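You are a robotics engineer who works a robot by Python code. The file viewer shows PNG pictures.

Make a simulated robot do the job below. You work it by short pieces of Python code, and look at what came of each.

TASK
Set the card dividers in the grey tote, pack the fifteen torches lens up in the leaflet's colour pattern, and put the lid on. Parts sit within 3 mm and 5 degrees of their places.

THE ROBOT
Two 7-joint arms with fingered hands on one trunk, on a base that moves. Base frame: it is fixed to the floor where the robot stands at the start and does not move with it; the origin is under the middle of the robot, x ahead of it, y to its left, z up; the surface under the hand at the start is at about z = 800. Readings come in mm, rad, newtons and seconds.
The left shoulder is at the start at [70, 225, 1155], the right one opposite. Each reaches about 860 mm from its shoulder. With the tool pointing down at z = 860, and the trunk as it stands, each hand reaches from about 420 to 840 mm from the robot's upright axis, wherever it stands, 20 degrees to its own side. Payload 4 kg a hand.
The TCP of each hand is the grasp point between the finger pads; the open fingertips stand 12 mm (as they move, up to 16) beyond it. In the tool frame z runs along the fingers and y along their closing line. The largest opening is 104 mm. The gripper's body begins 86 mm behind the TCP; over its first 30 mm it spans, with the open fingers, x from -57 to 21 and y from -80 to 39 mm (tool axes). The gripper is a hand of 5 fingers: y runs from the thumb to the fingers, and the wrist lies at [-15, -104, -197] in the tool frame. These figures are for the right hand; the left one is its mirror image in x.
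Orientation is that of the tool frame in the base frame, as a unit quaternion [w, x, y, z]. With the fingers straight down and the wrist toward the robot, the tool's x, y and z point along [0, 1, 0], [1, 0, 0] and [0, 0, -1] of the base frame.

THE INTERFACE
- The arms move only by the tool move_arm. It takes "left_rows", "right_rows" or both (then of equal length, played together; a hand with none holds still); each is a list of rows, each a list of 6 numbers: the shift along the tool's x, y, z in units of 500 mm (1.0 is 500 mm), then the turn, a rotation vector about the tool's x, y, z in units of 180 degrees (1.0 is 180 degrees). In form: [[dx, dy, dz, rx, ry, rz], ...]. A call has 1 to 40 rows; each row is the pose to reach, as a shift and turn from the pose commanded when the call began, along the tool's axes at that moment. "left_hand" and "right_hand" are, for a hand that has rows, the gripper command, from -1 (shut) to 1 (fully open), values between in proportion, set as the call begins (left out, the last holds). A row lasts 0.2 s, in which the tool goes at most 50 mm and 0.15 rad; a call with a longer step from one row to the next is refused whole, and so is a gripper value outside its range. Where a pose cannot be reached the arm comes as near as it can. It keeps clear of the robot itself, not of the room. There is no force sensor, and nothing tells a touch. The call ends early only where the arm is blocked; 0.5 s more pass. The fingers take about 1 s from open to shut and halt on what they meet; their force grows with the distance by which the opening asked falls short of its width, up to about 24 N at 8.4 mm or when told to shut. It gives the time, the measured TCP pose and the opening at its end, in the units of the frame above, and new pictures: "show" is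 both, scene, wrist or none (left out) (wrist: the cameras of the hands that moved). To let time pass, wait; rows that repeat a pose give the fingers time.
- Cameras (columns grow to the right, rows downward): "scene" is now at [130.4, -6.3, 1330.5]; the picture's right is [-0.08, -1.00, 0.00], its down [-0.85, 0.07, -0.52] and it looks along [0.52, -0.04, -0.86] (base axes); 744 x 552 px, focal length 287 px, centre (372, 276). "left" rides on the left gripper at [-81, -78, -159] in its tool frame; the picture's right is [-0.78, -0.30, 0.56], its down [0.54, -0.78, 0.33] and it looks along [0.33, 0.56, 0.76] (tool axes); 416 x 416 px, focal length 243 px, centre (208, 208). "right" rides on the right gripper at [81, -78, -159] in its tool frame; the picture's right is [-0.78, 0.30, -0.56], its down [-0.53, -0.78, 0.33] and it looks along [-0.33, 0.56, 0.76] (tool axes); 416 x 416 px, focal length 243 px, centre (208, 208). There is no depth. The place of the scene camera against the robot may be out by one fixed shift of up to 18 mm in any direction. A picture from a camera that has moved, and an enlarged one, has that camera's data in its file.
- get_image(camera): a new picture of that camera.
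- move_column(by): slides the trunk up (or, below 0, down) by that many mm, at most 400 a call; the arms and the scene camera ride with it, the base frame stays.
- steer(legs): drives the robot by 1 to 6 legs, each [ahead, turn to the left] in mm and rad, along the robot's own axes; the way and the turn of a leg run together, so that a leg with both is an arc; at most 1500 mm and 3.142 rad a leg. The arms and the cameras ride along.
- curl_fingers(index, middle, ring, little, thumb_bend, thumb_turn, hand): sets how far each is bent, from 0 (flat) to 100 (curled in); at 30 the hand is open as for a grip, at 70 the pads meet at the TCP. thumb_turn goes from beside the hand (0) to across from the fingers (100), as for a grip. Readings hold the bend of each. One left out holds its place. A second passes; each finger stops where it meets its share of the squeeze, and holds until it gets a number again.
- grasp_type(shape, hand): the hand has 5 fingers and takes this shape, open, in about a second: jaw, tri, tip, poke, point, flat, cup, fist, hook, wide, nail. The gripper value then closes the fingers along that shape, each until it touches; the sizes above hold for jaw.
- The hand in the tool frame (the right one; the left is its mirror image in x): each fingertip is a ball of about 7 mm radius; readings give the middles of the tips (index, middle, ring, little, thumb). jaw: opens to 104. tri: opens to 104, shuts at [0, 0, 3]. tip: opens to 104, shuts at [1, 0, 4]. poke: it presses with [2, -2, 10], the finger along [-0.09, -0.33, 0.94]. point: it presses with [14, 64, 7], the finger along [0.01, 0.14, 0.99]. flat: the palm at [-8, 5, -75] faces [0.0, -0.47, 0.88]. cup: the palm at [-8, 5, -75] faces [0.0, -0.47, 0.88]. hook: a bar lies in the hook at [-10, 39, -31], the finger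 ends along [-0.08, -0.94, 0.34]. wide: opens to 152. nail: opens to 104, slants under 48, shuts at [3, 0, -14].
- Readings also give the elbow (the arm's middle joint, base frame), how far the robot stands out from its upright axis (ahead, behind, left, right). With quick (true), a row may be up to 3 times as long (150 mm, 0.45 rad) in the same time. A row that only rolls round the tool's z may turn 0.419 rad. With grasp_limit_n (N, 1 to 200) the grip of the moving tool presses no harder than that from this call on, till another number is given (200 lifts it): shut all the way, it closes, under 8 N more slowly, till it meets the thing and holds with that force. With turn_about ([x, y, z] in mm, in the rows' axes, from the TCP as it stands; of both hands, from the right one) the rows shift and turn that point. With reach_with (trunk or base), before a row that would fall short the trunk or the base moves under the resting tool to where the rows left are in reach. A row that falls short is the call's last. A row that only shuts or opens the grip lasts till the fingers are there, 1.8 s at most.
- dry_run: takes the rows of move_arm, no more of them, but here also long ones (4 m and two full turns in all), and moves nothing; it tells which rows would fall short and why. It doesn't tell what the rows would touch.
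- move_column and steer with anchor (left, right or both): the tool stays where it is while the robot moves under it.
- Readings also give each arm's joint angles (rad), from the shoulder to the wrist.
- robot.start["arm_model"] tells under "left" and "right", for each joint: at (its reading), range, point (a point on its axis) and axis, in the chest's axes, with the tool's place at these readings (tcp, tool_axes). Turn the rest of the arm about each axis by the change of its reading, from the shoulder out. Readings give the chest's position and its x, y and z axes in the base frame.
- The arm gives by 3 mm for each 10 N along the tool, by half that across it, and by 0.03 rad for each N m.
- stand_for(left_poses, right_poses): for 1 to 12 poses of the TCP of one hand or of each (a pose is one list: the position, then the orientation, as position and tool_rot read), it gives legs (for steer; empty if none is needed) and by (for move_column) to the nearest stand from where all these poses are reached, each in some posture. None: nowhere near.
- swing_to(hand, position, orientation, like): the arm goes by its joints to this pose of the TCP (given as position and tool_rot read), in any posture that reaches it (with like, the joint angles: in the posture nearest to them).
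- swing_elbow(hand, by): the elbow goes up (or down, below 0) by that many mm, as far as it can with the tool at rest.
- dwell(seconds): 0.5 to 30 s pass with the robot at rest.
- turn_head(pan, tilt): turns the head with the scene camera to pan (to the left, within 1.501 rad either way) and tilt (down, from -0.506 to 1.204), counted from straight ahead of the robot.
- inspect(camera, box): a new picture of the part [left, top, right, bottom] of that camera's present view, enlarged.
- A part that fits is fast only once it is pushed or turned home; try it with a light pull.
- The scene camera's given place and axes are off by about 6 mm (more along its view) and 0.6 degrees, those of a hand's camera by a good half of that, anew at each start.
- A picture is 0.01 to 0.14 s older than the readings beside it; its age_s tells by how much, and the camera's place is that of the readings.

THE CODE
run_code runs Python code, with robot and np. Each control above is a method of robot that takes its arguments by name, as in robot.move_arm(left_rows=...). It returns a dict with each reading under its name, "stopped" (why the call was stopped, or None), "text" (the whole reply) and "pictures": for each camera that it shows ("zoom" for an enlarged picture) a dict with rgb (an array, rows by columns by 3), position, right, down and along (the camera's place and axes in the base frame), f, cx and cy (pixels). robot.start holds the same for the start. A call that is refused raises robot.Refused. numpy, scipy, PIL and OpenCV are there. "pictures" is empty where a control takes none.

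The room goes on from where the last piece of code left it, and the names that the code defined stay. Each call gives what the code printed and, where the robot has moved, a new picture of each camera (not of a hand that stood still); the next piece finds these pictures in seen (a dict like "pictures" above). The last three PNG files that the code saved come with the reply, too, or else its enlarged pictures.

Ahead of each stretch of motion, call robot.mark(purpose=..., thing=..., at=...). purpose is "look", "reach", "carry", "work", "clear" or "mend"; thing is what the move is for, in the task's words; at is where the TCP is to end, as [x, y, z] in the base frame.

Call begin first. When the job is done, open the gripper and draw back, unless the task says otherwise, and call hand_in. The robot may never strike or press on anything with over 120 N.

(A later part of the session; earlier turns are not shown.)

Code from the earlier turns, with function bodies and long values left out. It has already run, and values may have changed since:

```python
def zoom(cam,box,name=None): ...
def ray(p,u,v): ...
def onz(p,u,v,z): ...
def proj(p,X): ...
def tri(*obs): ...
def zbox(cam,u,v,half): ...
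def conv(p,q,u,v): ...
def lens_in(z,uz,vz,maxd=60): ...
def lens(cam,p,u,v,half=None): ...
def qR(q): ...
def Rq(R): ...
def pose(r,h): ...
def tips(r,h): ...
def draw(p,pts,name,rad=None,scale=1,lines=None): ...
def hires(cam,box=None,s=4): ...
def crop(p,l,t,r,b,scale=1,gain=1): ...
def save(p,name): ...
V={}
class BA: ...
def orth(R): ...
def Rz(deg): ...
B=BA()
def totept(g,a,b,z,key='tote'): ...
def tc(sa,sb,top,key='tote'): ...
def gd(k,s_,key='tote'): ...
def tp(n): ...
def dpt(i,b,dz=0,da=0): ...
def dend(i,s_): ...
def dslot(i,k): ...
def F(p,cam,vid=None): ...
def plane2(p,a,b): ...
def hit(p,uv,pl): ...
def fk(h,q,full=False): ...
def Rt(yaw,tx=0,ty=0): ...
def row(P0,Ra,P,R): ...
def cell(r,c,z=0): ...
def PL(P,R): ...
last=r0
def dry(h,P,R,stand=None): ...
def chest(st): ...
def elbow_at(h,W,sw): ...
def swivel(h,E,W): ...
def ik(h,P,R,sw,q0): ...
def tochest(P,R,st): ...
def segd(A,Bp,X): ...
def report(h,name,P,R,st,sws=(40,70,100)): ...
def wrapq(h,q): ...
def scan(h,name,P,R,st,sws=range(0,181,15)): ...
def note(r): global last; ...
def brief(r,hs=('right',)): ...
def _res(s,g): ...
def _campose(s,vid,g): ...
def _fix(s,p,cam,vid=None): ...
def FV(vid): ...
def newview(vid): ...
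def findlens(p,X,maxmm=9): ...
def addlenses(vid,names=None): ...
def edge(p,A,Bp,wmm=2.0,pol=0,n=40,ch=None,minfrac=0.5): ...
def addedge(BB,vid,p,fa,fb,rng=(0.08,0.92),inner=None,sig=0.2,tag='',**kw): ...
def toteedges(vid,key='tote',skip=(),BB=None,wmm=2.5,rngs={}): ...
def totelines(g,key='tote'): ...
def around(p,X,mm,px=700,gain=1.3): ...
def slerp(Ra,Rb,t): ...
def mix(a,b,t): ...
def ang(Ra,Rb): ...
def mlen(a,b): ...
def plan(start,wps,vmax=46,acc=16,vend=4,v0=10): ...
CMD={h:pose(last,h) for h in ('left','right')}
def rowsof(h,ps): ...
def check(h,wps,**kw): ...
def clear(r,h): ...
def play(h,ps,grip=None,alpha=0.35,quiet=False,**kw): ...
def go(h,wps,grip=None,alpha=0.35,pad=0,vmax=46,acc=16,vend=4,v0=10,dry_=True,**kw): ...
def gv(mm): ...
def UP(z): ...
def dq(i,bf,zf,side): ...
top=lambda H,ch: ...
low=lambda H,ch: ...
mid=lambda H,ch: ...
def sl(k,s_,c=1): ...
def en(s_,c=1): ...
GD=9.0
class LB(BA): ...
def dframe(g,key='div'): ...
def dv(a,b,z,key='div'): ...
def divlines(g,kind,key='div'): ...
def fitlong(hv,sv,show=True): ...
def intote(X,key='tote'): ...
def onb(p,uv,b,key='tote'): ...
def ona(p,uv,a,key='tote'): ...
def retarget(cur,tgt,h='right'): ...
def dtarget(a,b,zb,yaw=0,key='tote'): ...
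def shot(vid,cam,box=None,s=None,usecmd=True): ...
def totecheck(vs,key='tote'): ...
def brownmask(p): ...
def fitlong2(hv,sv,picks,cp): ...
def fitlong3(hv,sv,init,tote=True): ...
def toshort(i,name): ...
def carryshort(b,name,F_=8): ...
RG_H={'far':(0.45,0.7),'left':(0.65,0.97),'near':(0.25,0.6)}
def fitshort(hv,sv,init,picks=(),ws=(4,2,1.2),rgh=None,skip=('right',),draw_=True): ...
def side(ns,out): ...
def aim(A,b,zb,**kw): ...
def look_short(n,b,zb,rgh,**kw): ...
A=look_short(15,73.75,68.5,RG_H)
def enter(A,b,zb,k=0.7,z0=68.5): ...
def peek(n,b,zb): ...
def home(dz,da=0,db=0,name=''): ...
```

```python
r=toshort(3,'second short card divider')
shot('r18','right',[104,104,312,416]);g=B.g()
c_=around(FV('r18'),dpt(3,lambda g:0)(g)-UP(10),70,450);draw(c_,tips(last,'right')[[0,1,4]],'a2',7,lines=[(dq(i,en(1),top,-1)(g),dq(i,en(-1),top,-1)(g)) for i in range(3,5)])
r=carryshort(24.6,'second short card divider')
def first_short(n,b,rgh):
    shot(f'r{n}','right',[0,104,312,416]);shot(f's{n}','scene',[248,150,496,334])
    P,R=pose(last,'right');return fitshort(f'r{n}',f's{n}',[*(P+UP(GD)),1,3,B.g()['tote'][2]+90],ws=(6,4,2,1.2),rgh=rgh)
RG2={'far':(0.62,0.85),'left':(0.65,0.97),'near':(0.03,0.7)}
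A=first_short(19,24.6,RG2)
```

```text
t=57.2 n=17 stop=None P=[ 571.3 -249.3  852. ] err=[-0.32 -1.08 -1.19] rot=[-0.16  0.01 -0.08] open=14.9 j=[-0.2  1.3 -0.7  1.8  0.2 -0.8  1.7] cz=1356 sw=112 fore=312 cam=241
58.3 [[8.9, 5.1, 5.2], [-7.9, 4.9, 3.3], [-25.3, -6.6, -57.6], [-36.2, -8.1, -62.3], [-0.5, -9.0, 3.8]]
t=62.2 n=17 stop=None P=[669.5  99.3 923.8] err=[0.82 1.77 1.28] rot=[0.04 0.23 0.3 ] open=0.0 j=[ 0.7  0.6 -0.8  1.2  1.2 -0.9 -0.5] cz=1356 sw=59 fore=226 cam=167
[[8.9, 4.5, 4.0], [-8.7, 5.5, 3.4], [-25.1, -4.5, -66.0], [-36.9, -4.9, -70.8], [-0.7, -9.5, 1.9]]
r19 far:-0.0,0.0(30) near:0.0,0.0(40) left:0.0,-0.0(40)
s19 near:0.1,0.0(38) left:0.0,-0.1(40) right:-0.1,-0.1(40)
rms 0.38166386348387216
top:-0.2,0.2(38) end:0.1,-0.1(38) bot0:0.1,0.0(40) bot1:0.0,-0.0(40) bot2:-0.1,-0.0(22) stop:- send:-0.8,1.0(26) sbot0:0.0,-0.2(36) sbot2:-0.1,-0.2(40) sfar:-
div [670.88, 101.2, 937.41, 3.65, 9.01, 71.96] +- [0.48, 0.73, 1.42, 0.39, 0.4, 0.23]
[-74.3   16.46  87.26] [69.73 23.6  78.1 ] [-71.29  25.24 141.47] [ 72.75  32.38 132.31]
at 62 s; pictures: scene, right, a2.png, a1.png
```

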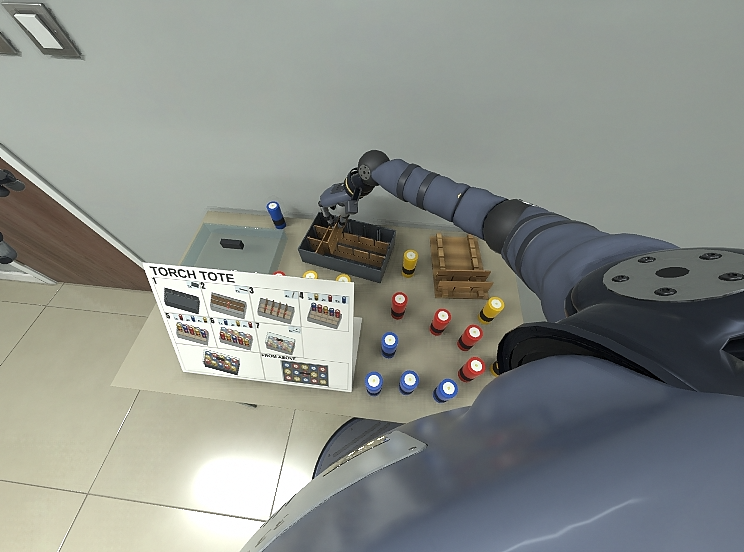

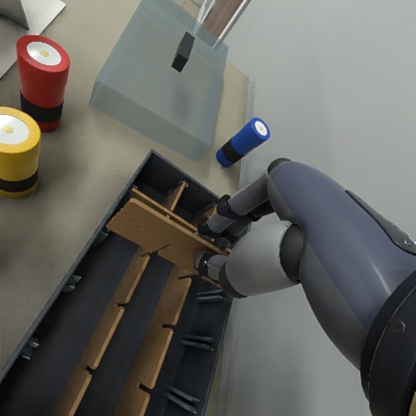

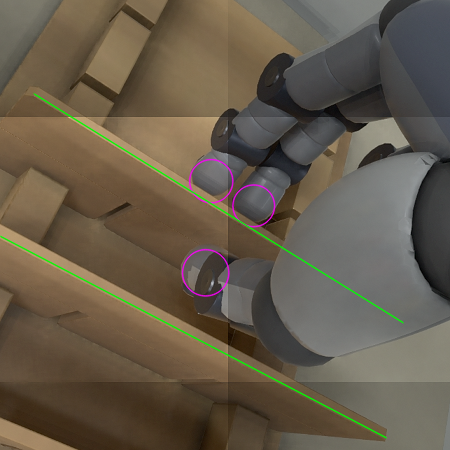

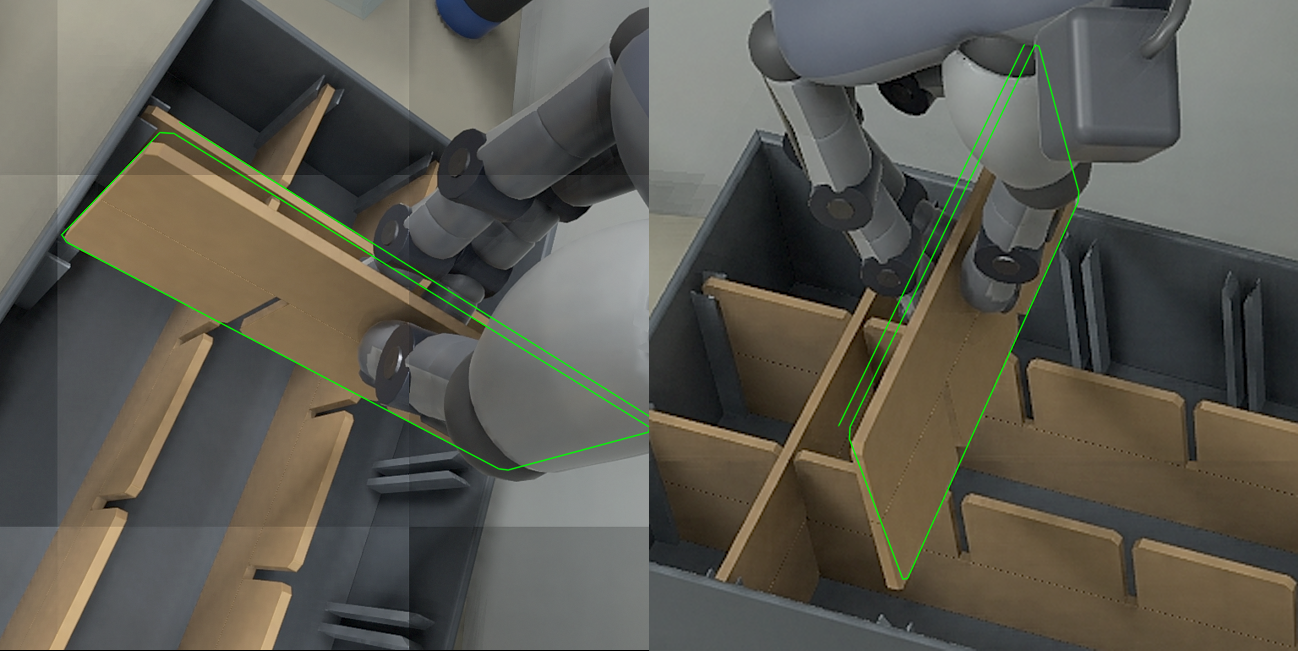

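```python
def crops(A,n):
    ga=A.g();return around(A.fix(V[f'r{n}'],'right',f'r{n}'),dv(0,10,-35)(ga),80,650,1.4),around(A.fix(V[f's{n}'],'scene',f's{n}'),dv(0,0,-35)(ga),85,650,1.4)
def repick(A,n,tl,bl,sl_,st,sb,rgh):
    a_,b_=crops(A,n);w=a_['rgb'].shape[1];L=72.25;P,R=pose(last,'right');h,s=f'r{n}',f's{n}'
    return fitshort(h,s,[*(P+UP(GD)),0,0,B.g()['tote'][2]+90],[(h,a_,tl,(-1.5,L,-2)),(h,a_,bl,(-1.5,L,-53)),(h,a_,sl_,(-1.5,24.6,-27.5)),(s,b_,(st[0]-w,st[1]),(0,L,-1)),(s,b_,(sb[0]-w,sb[1]),(0,L-1,-54))],ws=(1.8,1.2,1.0),rgh=rgh)
A=repick(A,19,(145,152),(66,235),(282,299),(857,450),(898,588),RG2)
```

```text
rms 0.24567201775093003
r19 far:-0.0,0.0(30) near:0.0,0.0(40) left:0.1,-0.0(40)
s19 near:0.1,0.1(39) left:0.0,-0.1(40) right:-0.1,-0.1(40)
rms 0.12430921448559028
top:0.0,-0.0(39) end:0.0,-0.0(39) bot0:0.0,-0.0(40) bot1:-0.0,-0.0(40) bot2:-0.0,0.1(25) stop:-0.0,-0.1(40) send:-0.4,-0.0(40) sbot0:-0.1,-0.3(40) sbot2:-0.1,-0.1(40) sfar:-
div [669.21, 98.44, 933.65, 2.19, 3.97, 71.29] +- [0.45, 0.63, 1.35, 0.36, 0.31, 0.2]
[-73.9   18.73  81.05] [70.37 24.74 75.54] [-71.97  22.63 135.88] [ 72.3   28.64 130.37]
at 62 s; pictures: a1.png
```

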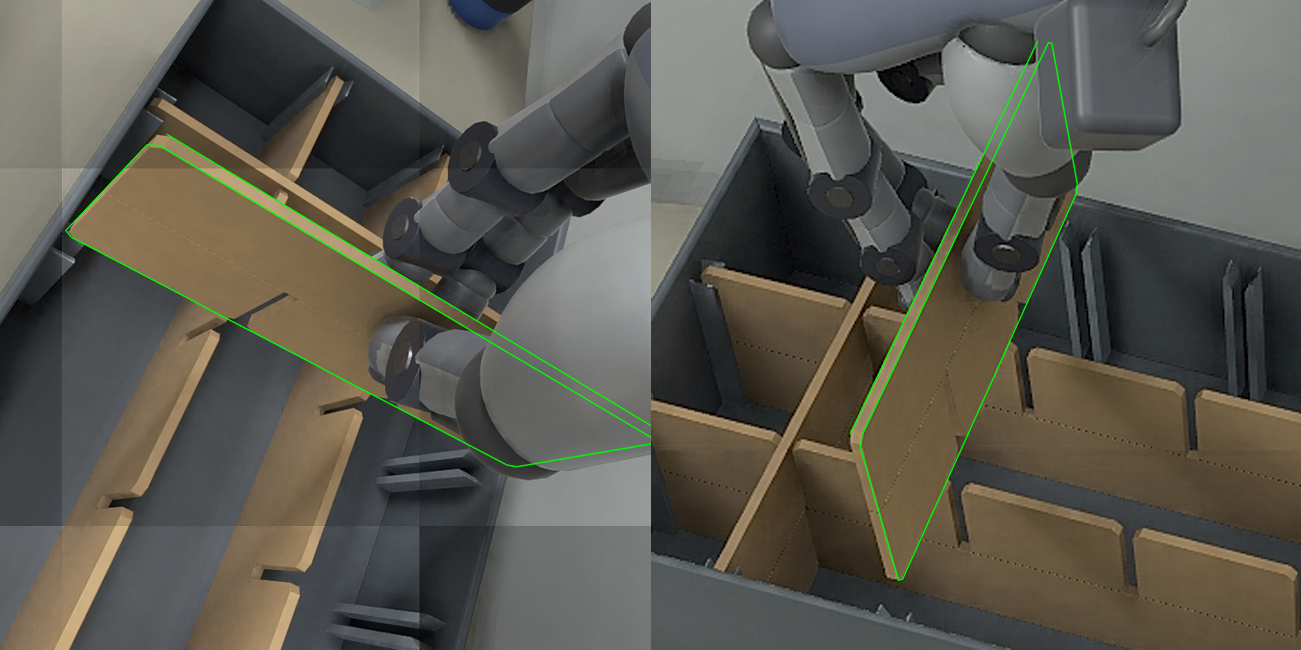

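```python
r=aim(A,24.6,68.5)
A=look_short(20,24.6,68.5,RG2,ws=(2.5,1.5,1.0))
```

```text
t=63.5 n=4 stop=None P=[669.3  98.2 913.6] err=[0.23 0.4  0.25] rot=[0.03 0.2  0.08] open=0.0 j=[ 0.7  0.6 -0.8  1.2  1.1 -0.8 -0.4] cz=1356 sw=60 fore=219 cam=156
[[8.9, 4.5, 4.0], [-8.7, 5.5, 3.4], [-25.1, -4.5, -66.0], [-36.9, -4.9, -70.8], [-0.7, -9.5, 1.9]]
r20 far:0.0,0.1(25) near:-0.0,-0.0(40) left:0.0,-0.0(40)
s20 near:0.1,0.1(39) left:0.0,-0.1(40) right:-0.1,-0.1(40)
rms 0.13849602453124182
top:0.0,-0.0(39) end:0.0,-0.0(39) bot0:0.0,-0.0(40) bot1:0.0,-0.0(40) bot2:0.0,0.0(25) stop:-0.0,-0.0(40) send:-0.3,-0.0(40) sbot0:-0.0,-0.5(39) sbot2:- sfar:-
div [669.71, 96.89, 924.83, 0.18, 0.01, 68.81] +- [0.53, 0.67, 1.34, 0.35, 0.31, 0.21]
[-71.23  24.39  69.53] [73.27 24.34 69.09] [-71.06  24.4  124.53] [ 73.44  24.35 124.09]
at 63 s; pictures: scene, right, a1.png
```

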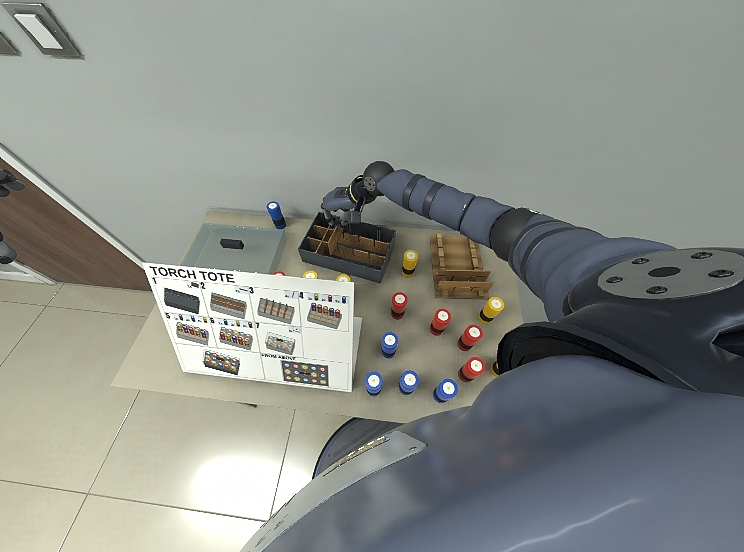

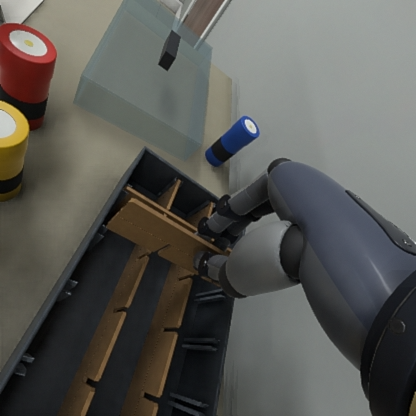

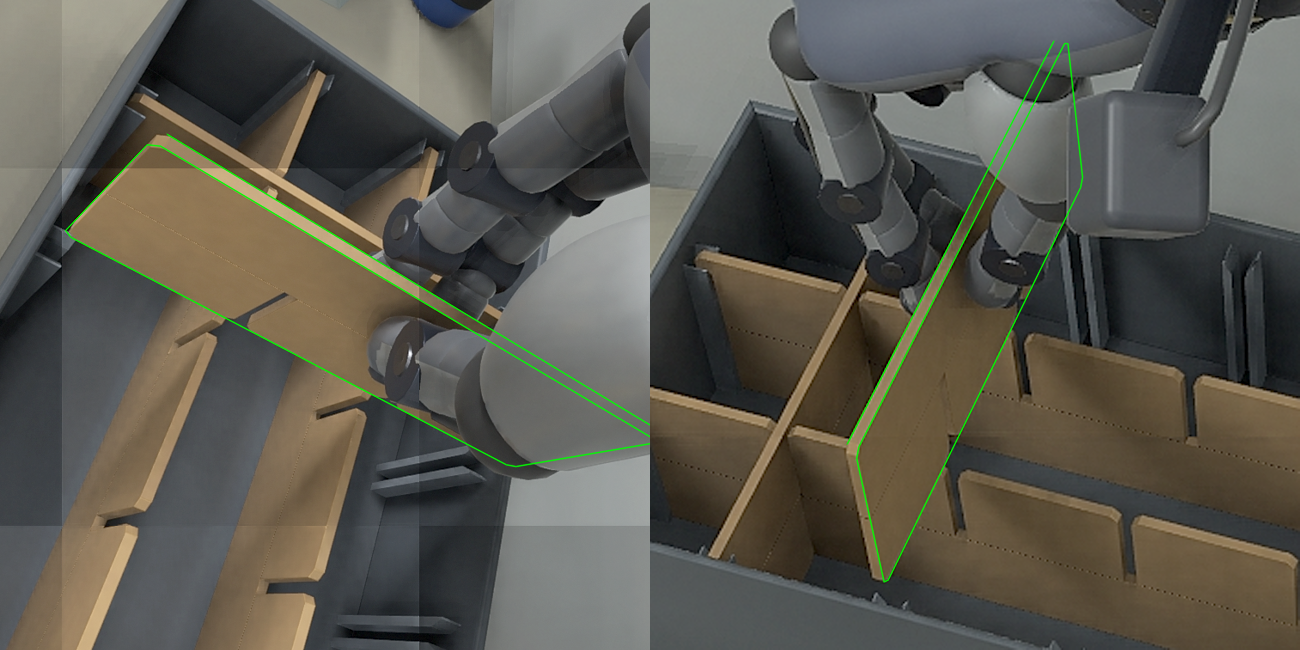

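```python
def insert(A,b,name,k=0.7,z0=68.5,zf=3.9):
    cur=mix(dtarget(0,b,z0,90),dframe(A.g()),k)
    w=[retarget(cur,dtarget(0,b,z,90)) for z in (65,48,zf)]
    r=go('right',[(*w[0],0,6),(*w[1],0,8),(*w[2],0,12)],alpha=0,v0=4,acc=8,vend=3);print(r['right_fingertips'])
    e=pose(r,'right')[0]-w[2][0]
    if r['stopped'] or e[2]>3.5: print('NOT HOME');return r
    robot.mark(purpose='clear',thing=name,at=[float(x) for x in w[2][0]+UP(100)])
    return play('right',[CMD['right']],grip=gv(15),alpha=0.35)
r=insert(A,24.6,'second short card divider');peek(21,24.6,3.8)
```

```text
t=65.5 n=8 stop=None P=[669.   99.3 850.1] err=[0.63 1.06 1.92] rot=[ 0.09 -0.15  0.05] open=0.0 j=[ 0.6  0.5 -0.8  1.   1.2 -0.7 -0.6] cz=1356 sw=59 fore=202 cam=167
[[8.9, 4.5, 4.0], [-8.7, 5.5, 3.4], [-25.3, -3.8, -65.2], [-36.9, -4.9, -70.8], [0.3, -8.7, 2.7]]
t=67.0 n=1 stop=None P=[667.9 101.4 849.3] err=[-0.47  3.16  1.12] rot=[ 0.09 -0.15  0.05] open=16.4 j=[ 0.6  0.5 -0.8  1.   1.2 -0.7 -0.6] cz=1356 sw=59 fore=199 cam=166
[[9.5, 14.5, 4.2], [-9.2, 14.6, 3.7], [-24.9, -5.7, -56.3], [-37.3, -6.7, -62.9], [-0.2, -15.1, 3.4]]
at 67 s; pictures: scene, right, a1.png
```

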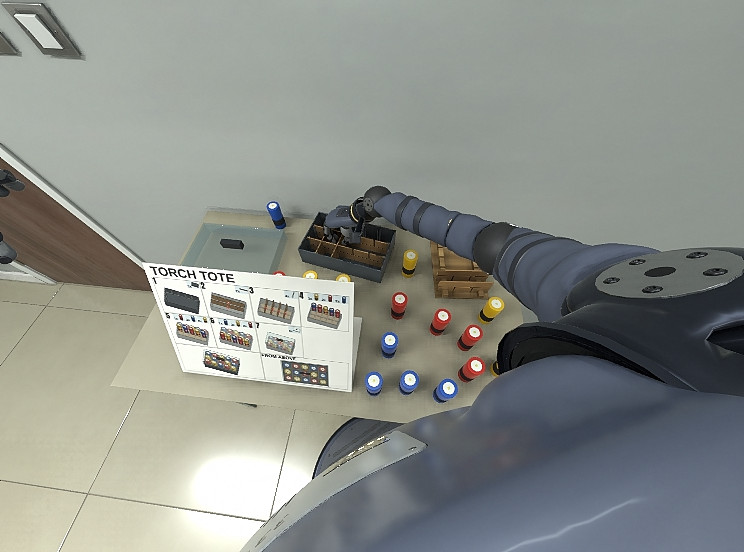

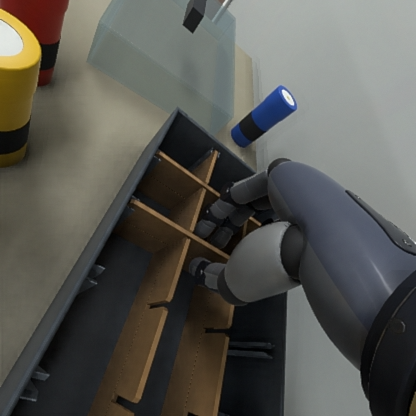

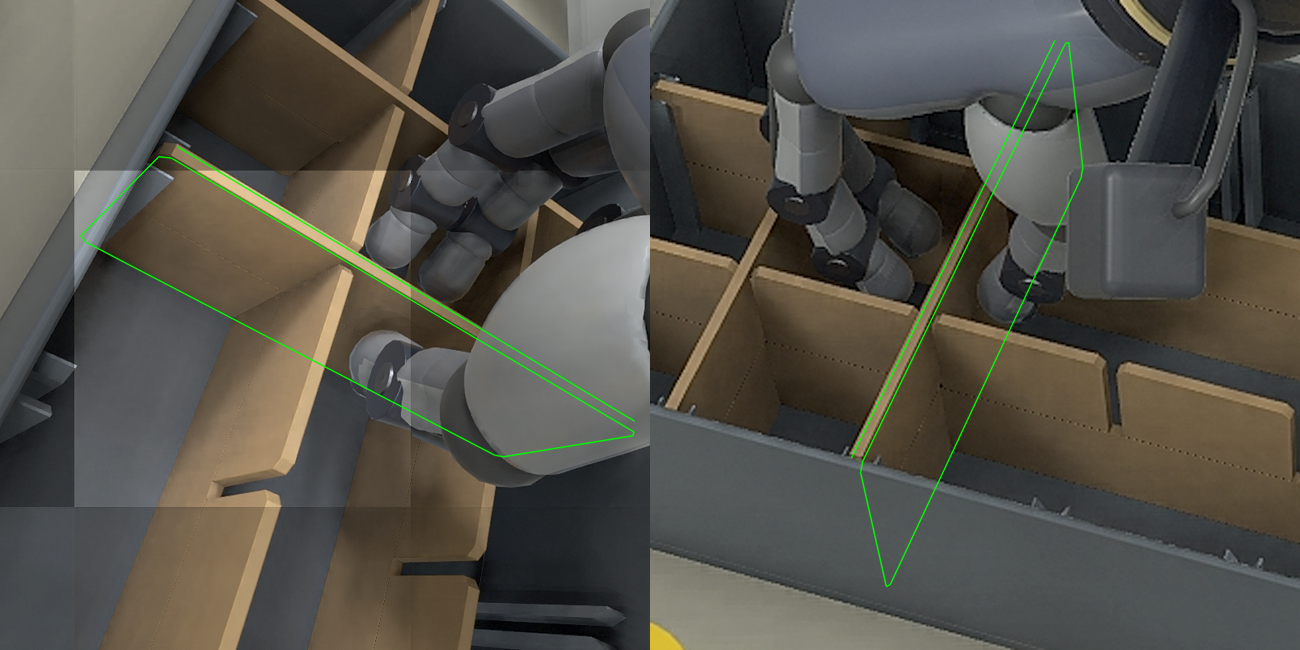

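```python
r=toshort(4,'third short card divider')
r=carryshort(-24.6,'third short card divider')
def first_short(n,b,rgh):
    shot(f'r{n}','right',[0,104,312,416]);shot(f's{n}','scene',[248,150,496,334])
    P,R=pose(last,'right');return fitshort(f'r{n}',f's{n}',[*(P+UP(GD)),2,3.5,B.g()['tote'][2]+91],ws=(3.5,2.5,1.5,1.0),rgh=rgh)
RG3={'far':(0.8,0.97),'left':(0.45,0.97),'near':(0.03,0.9)}
A=first_short(22,-24.6,RG3)
```

```text
t=70.8 n=17 stop=None P=[ 535.9 -246.8  855. ] err=[ 0.39 -1.93  1.81] rot=[ 0.18  0.32 -0.24] open=16.4 j=[-0.4  1.2 -0.4  1.9  0.1 -0.8  1.7] cz=1356 sw=109 fore=305 cam=226
72.3 [[8.9, 6.0, 2.8], [-8.9, 5.6, 3.6], [-25.4, -6.7, -59.7], [-36.4, -7.0, -65.7], [-0.1, -8.1, 2.3]]
t=76.6 n=17 stop=None P=[647.8  52.8 922.1] err=[-3.11  1.15 -0.42] rot=[0.02 0.11 0.19] open=0.6 j=[ 0.6  0.7 -0.7  1.3  1.2 -0.9 -0.5] cz=1357 sw=61 fore=240 cam=154
[[9.3, 7.1, 4.3], [-8.9, 5.6, 3.6], [-25.9, -4.6, -65.5], [-37.4, -6.2, -70.9], [-0.1, -7.8, 3.2]]
r22 far:-0.0,0.0(40) near:0.0,0.1(39) left:0.1,-0.1(40)
s22 near:-0.0,-0.0(38) left:-0.1,-0.2(40) right:-0.2,-0.2(40)
rms 0.16024975484127843
top:0.0,-0.0(39) end:-0.0,-0.0(40) bot0:0.0,-0.0(40) bot1:0.0,0.0(40) bot2:0.0,-0.0(40) stop:-0.1,-0.1(40) send:-0.1,0.3(40) sbot0:-0.2,-0.2(40) sbot2:-0.1,0.0(40) sfar:-
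div [650.81, 53.01, 930.71, -0.22, 4.04, 65.51] +- [0.45, 0.58, 1.23, 0.35, 0.31, 0.2]
[-72.73 -23.07  75.05] [ 71.53 -31.43  75.6 ] [-72.71 -19.19 129.91] [ 71.55 -27.54 130.46]
at 77 s; pictures: scene, right, a1.png
```

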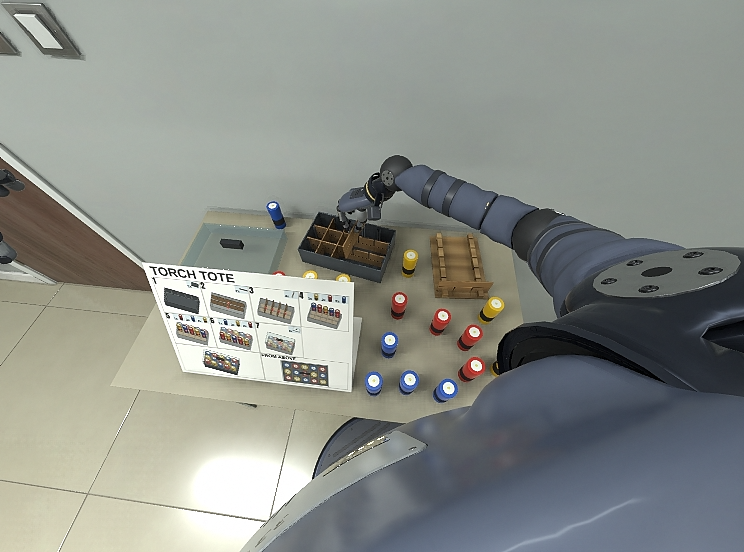

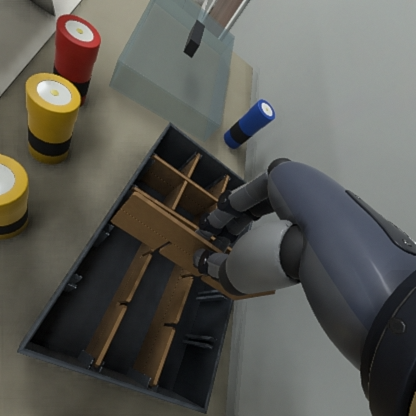

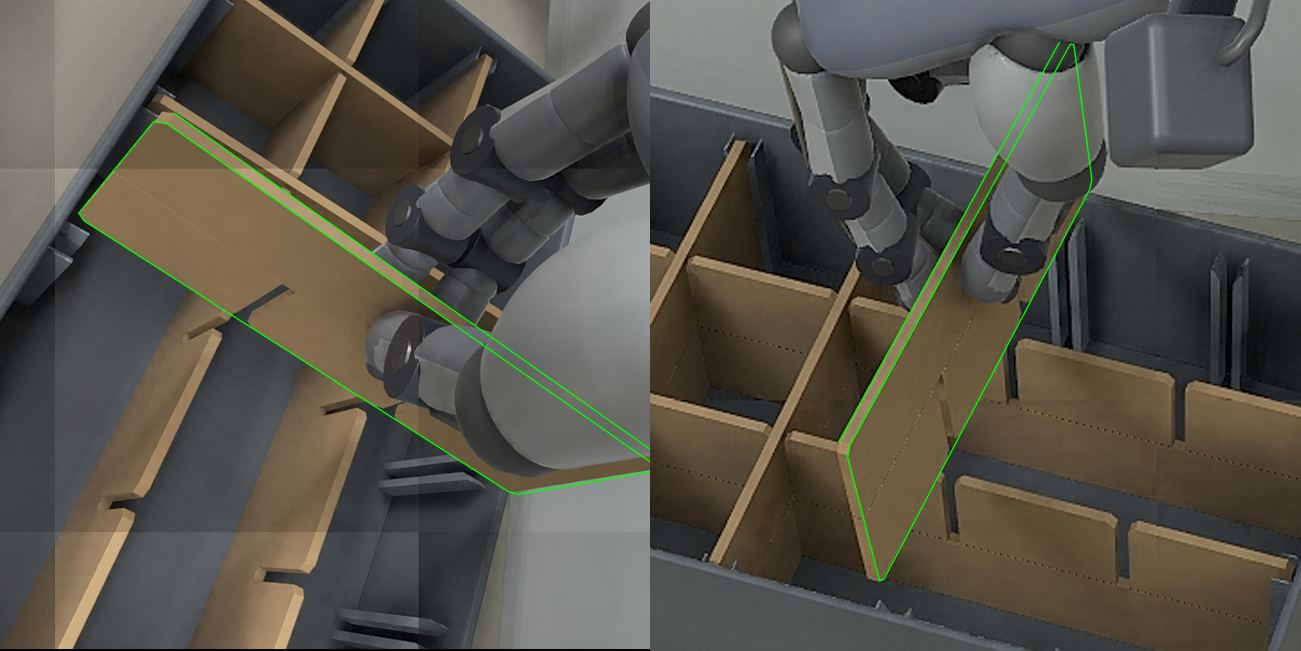

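```python
r=aim(A,-24.6,68.5)
A=look_short(23,-24.6,68.5,RG3,ws=(2.5,1.5,1.0))
```

```text
t=77.7 n=4 stop=None P=[651.   50.7 913.3] err=[ 0.84 -0.5  -2.32] rot=[-0.34 -0.03  0.05] open=0.6 j=[ 0.6  0.7 -0.7  1.3  1.3 -0.8 -0.6] cz=1357 sw=62 fore=248 cam=160
[[9.3, 7.1, 4.3], [-8.9, 5.6, 3.6], [-25.9, -4.6, -65.5], [-37.4, -6.2, -70.9], [-0.1, -7.8, 3.2]]
r23 far:-0.0,0.0(39) near:0.1,-0.1(40) left:0.1,-0.0(40)
s23 near:0.0,-0.0(38) left:0.0,-0.1(40) right:-0.1,-0.1(40)
rms 0.14892665424077886
top:0.0,-0.0(39) end:-0.0,-0.0(40) bot0:0.0,-0.0(40) bot1:0.0,0.0(40) bot2:0.0,-0.0(40) stop:0.1,-0.0(40) send:-0.1,0.2(40) sbot0:-0.0,-0.4(40) sbot2:- sfar:-
div [651.7, 50.59, 922.58, -0.07, 0.44, 68.6] +- [0.37, 0.6, 1.13, 0.34, 0.3, 0.21]
[-71.07 -25.43  66.97] [ 73.43 -26.02  67.15] [-71.13 -25.01 121.97] [ 73.37 -25.6  122.14]
at 78 s; pictures: scene, right, a1.png
```

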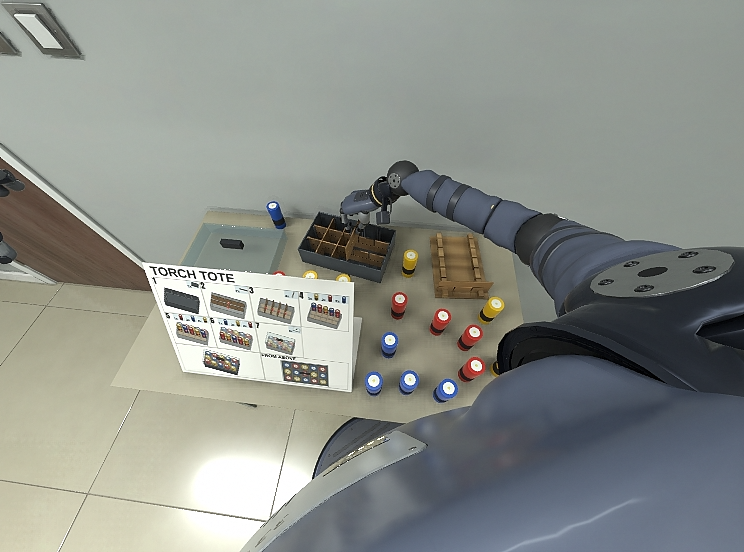

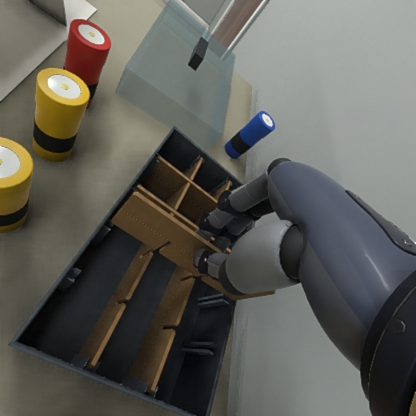

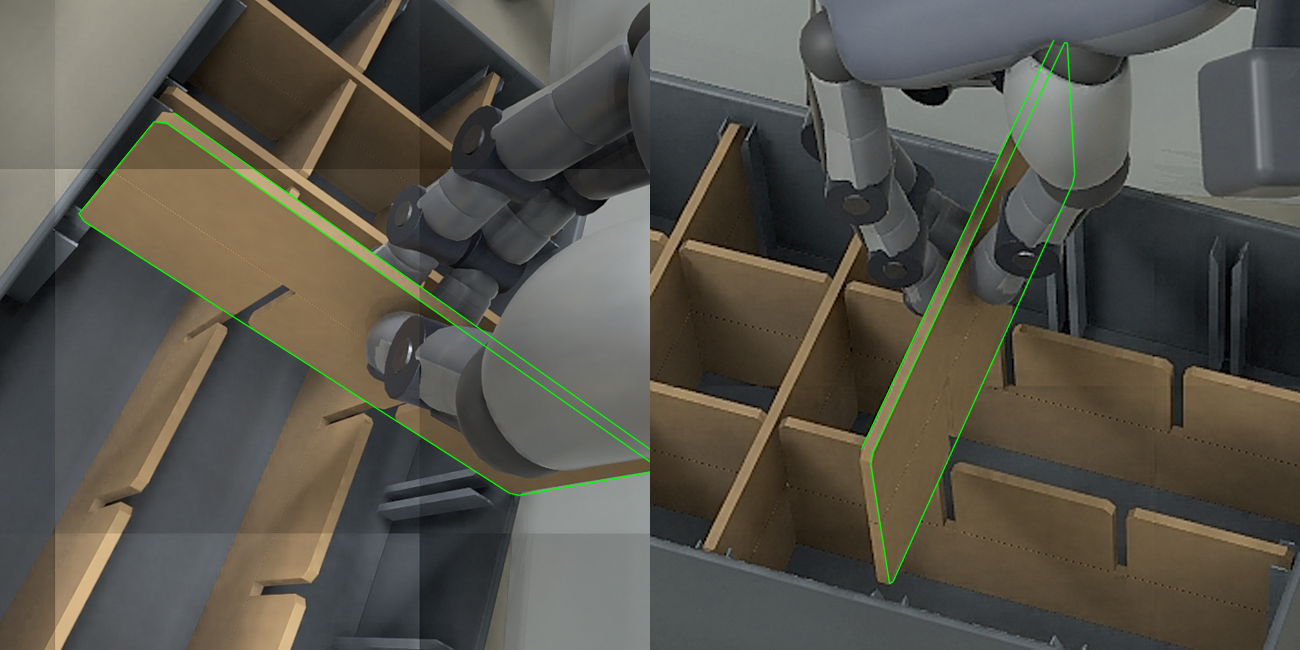

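```python
r=insert(A,-24.6,'third short card divider',zf=4.2);peek(24,-24.6,3.8)
```

```text
t=79.6 n=7 stop=None P=[650.7  51.7 852.3] err=[ 1.08 -0.28 -0.03] rot=[-0.18 -0.04 -0.13] open=0.5 j=[ 0.5  0.6 -0.7  1.1  1.4 -0.8 -0.8] cz=1356 sw=59 fore=233 cam=171
[[9.4, 6.4, 4.1], [-9.4, 5.2, 4.6], [-25.9, -4.6, -65.5], [-37.4, -6.2, -70.9], [-0.1, -7.8, 3.2]]
t=81.1 n=1 stop=None P=[649.7  53.5 851.6] err=[ 0.08  1.52 -0.73] rot=[-0.05  0.06 -0.01] open=15.7 j=[ 0.5  0.6 -0.7  1.1  1.4 -0.8 -0.8] cz=1355 sw=59 fore=232 cam=170
[[8.1, 14.0, 3.8], [-8.9, 14.2, 4.6], [-25.0, -7.2, -58.6], [-35.2, -7.6, -64.2], [-0.8, -15.2, 2.8]]
at 81 s; pictures: scene, right, a1.png
```

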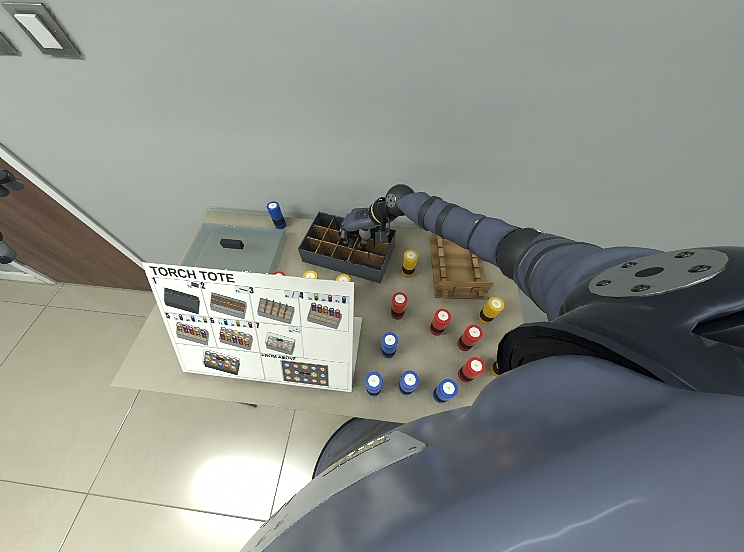

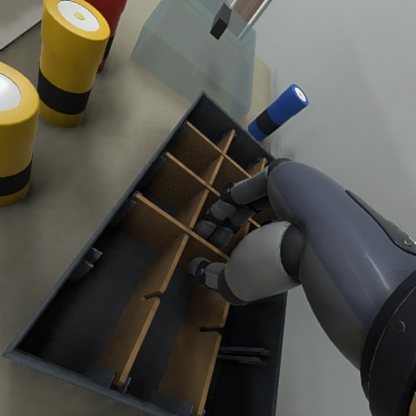

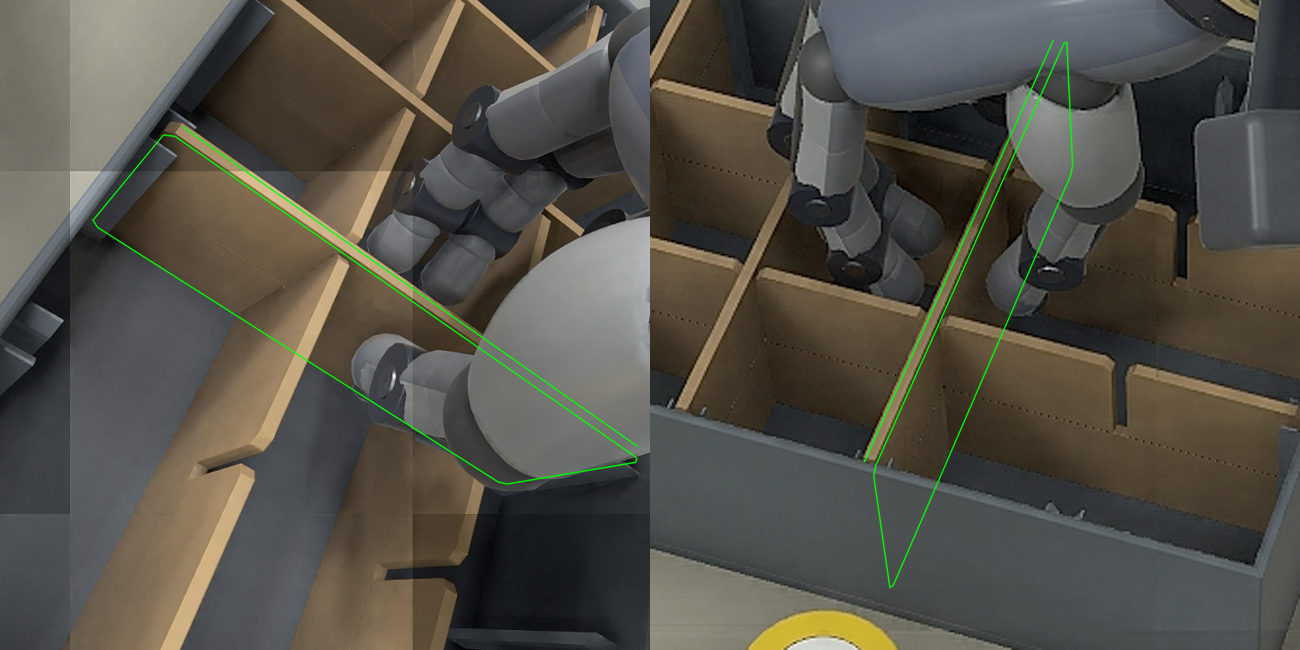

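```python
r=toshort(5,'fourth short card divider')
r=carryshort(-73.75,'fourth short card divider')
RG4={'far':(0.92,0.99),'left':(0.3,0.97),'near':(0.03,0.97),'right':(0.05,0.95)}
def first_short(n,b,rgh):
    shot(f'r{n}','right',[0,0,312,416]);shot(f's{n}','scene',[248,150,496,334])
    P,R=pose(last,'right');return fitshort(f'r{n}',f's{n}',[*(P+UP(GD)),1.5,4,B.g()['tote'][2]+90],ws=(3.5,2.5,1.5,1.0),rgh=rgh,skip=('far',))
A=first_short(25,-73.75,RG4)
```

```text
t=85.1 n=18 stop=None P=[ 499.7 -240.9  851.5] err=[ 0.08  0.83 -1.69] rot=[-0.42 -0.23  0.08] open=15.7 j=[-0.7  0.9 -0.   2.   0.  -0.9  1.3] cz=1355 sw=89 fore=296 cam=211
86.6 [[8.9, 6.7, 3.8], [-9.5, 7.0, 4.0], [-25.4, -7.0, -60.6], [-35.9, -7.2, -66.4], [0.2, -6.2, 3.2]]
t=90.4 n=17 stop=None P=[634.6   5.5 922.7] err=[ 1.44 -0.32  0.18] rot=[ 0.27  0.18 -0.15] open=0.0 j=[ 0.5  0.8 -0.7  1.5  1.2 -0.9 -0.5] cz=1358 sw=66 fore=262 cam=161
[[8.9, 6.7, 3.8], [-9.5, 7.0, 4.0], [-24.7, -4.8, -65.6], [-37.1, -4.7, -71.1], [0.2, -6.2, 3.2]]
r25 near:0.0,-0.0(38) left:0.1,-0.1(40) right:0.1,-0.1(39)
s25 near:-0.0,-0.0(39) left:0.0,-0.1(40) right:-0.1,-0.1(40)
rms 0.12107099062078346
top:0.0,-0.0(38) end:-0.0,0.0(40) bot0:0.0,-0.0(40) bot1:0.0,-0.0(40) bot2:-0.0,0.0(40) stop:0.1,-0.0(40) send:-0.1,0.2(40) sbot0:-0.1,-0.2(40) sbot2:- sfar:-
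div [635.65, 6.73, 932.48, -0.1, 3.81, 68.24] +- [0.42, 0.54, 1.19, 0.34, 0.28, 0.2]
[-70.2  -74.92  76.95] [ 74.3 -76.4  77.2] [-70.25 -71.26 131.83] [ 74.24 -72.74 132.08]
at 90 s; pictures: scene, right, a1.png
```

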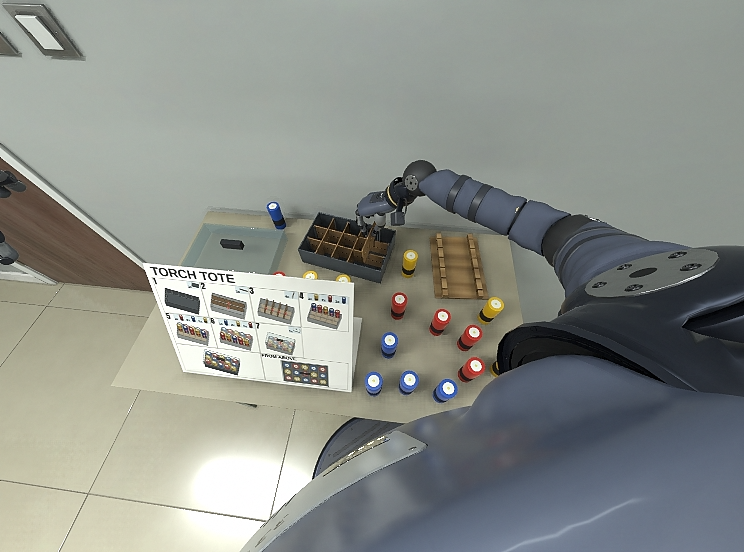

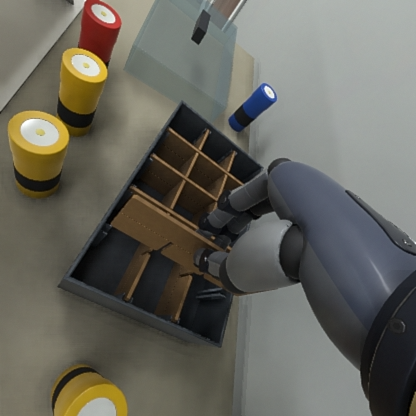

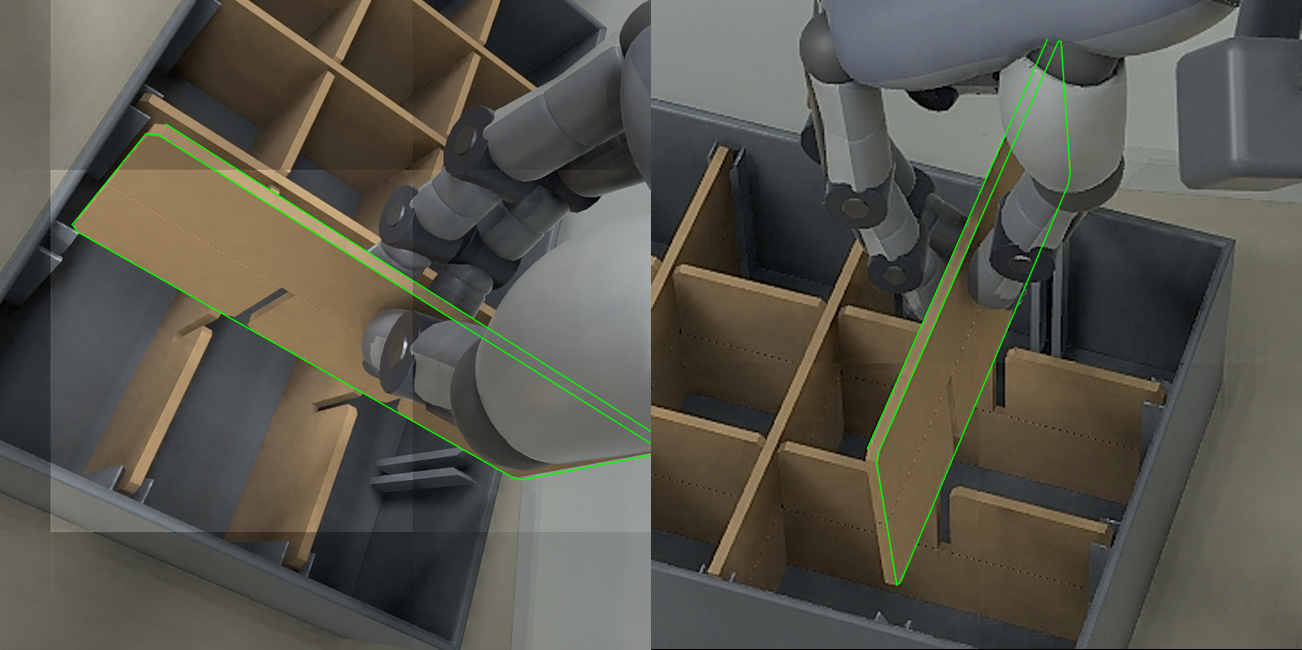

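```python
r=aim(A,-73.75,68.5)
A=look_short(26,-73.75,68.5,RG4,ws=(2.5,1.5,1.0),skip=('far',))
```

```text
t=91.5 n=3 stop=None P=[631.1   5.3 913.1] err=[-0.31 -0.09 -0.94] rot=[ 0.03 -0.16 -0.02] open=0.1 j=[ 0.4  0.8 -0.6  1.4  1.3 -0.8 -0.6] cz=1358 sw=67 fore=262 cam=161
[[7.8, 5.6, 2.6], [-9.5, 7.0, 4.0], [-25.2, -4.7, -65.6], [-37.1, -4.7, -71.1], [0.2, -6.2, 3.2]]
r26 near:-0.0,0.1(38) left:-0.0,-0.0(39) right:0.0,0.0(39)
s26 near:0.0,-0.0(39) left:0.0,-0.1(40) right:-0.1,-0.1(40)
rms 0.09200688343541093
top:0.0,-0.0(38) end:-0.0,0.0(40) bot0:0.0,0.0(40) bot1:0.0,0.0(40) bot2:0.0,-0.0(40) stop:0.0,-0.0(40) send:-0.1,0.1(40) sbot0:-0.1,-0.3(40) sbot2:- sfar:-
div [632.77, 5.18, 923.44, 0.6, -0.37, 69.31] +- [0.41, 0.56, 1.08, 0.33, 0.26, 0.2]
[-72.96 -74.74  68.67] [ 71.53 -73.53  67.17] [-72.38 -75.09 123.67] [ 72.11 -73.88 122.16]
at 91 s; pictures: scene, right, a1.png
```

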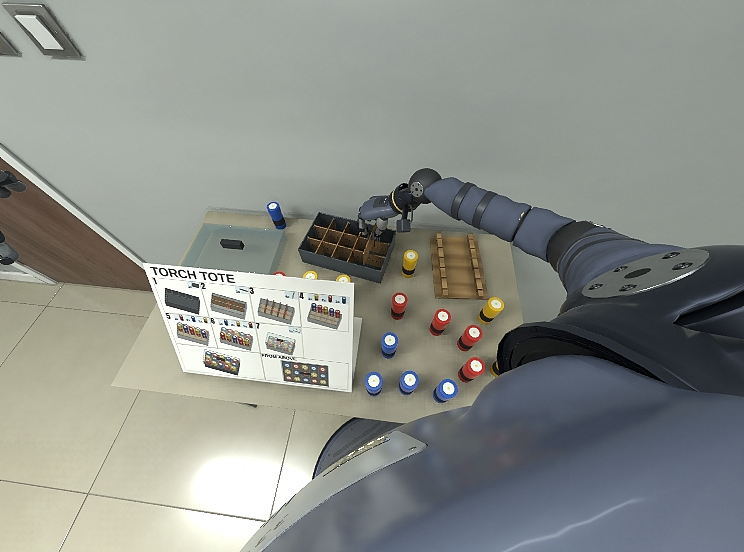

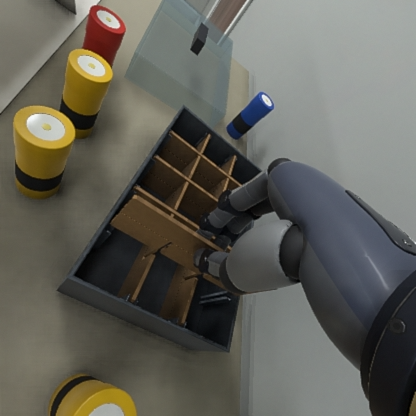

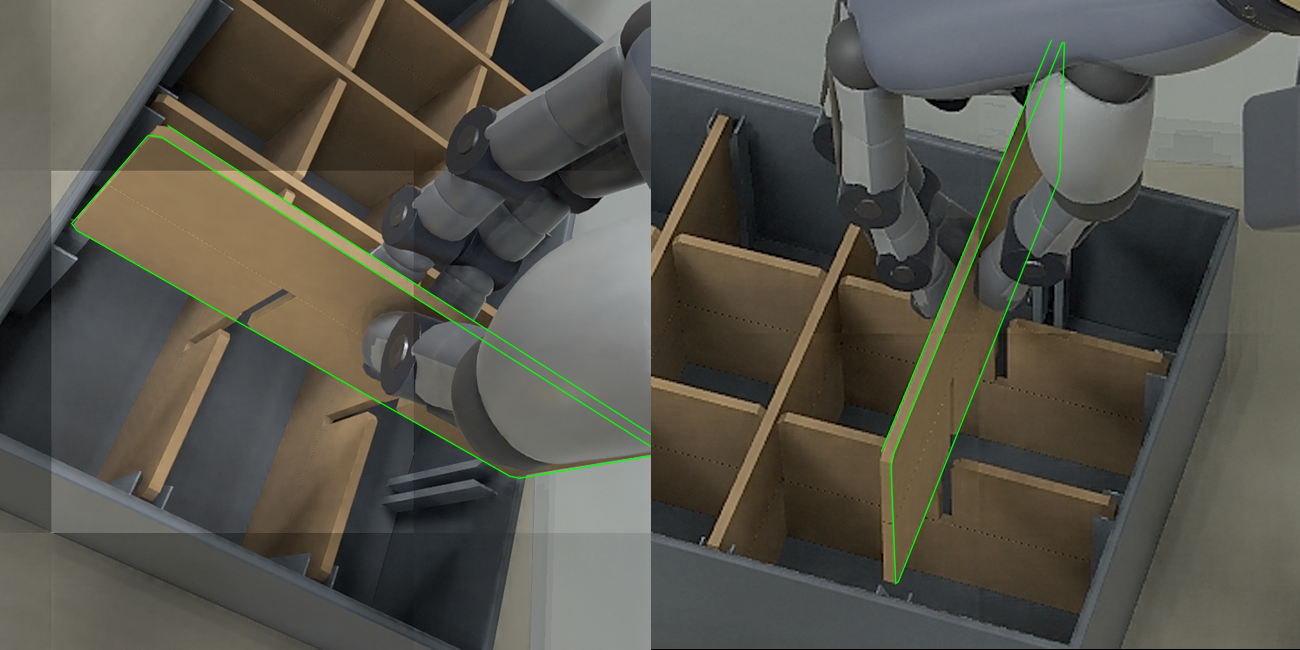

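```python
r=insert(A,-73.75,'fourth short card divider',zf=4.0);peek(27,-73.75,3.8)
```

```text
t=93.1 n=7 stop=None P=[632.5   5.9 852.1] err=[0.77 0.12 2.16] rot=[-0.09 -0.1  -0.04] open=0.0 j=[ 0.4  0.7 -0.6  1.3  1.3 -0.7 -0.7] cz=1358 sw=65 fore=252 cam=170
[[8.1, 7.3, 3.0], [-9.5, 7.0, 4.0], [-25.4, -3.2, -66.2], [-37.1, -4.7, -71.1], [0.2, -6.2, 3.2]]
t=94.6 n=1 stop=None P=[633.    5.5 851.9] err=[ 1.27 -0.28  1.96] rot=[-0.11 -0.21 -0.04] open=14.1 j=[ 0.4  0.7 -0.6  1.3  1.3 -0.7 -0.7] cz=1358 sw=65 fore=253 cam=171
[[8.5, 15.5, 4.1], [-9.7, 15.3, 3.8], [-25.6, -7.6, -55.7], [-36.6, -8.9, -62.8], [0.0, -14.8, 3.0]]
at 95 s; pictures: scene, right, a1.png
```

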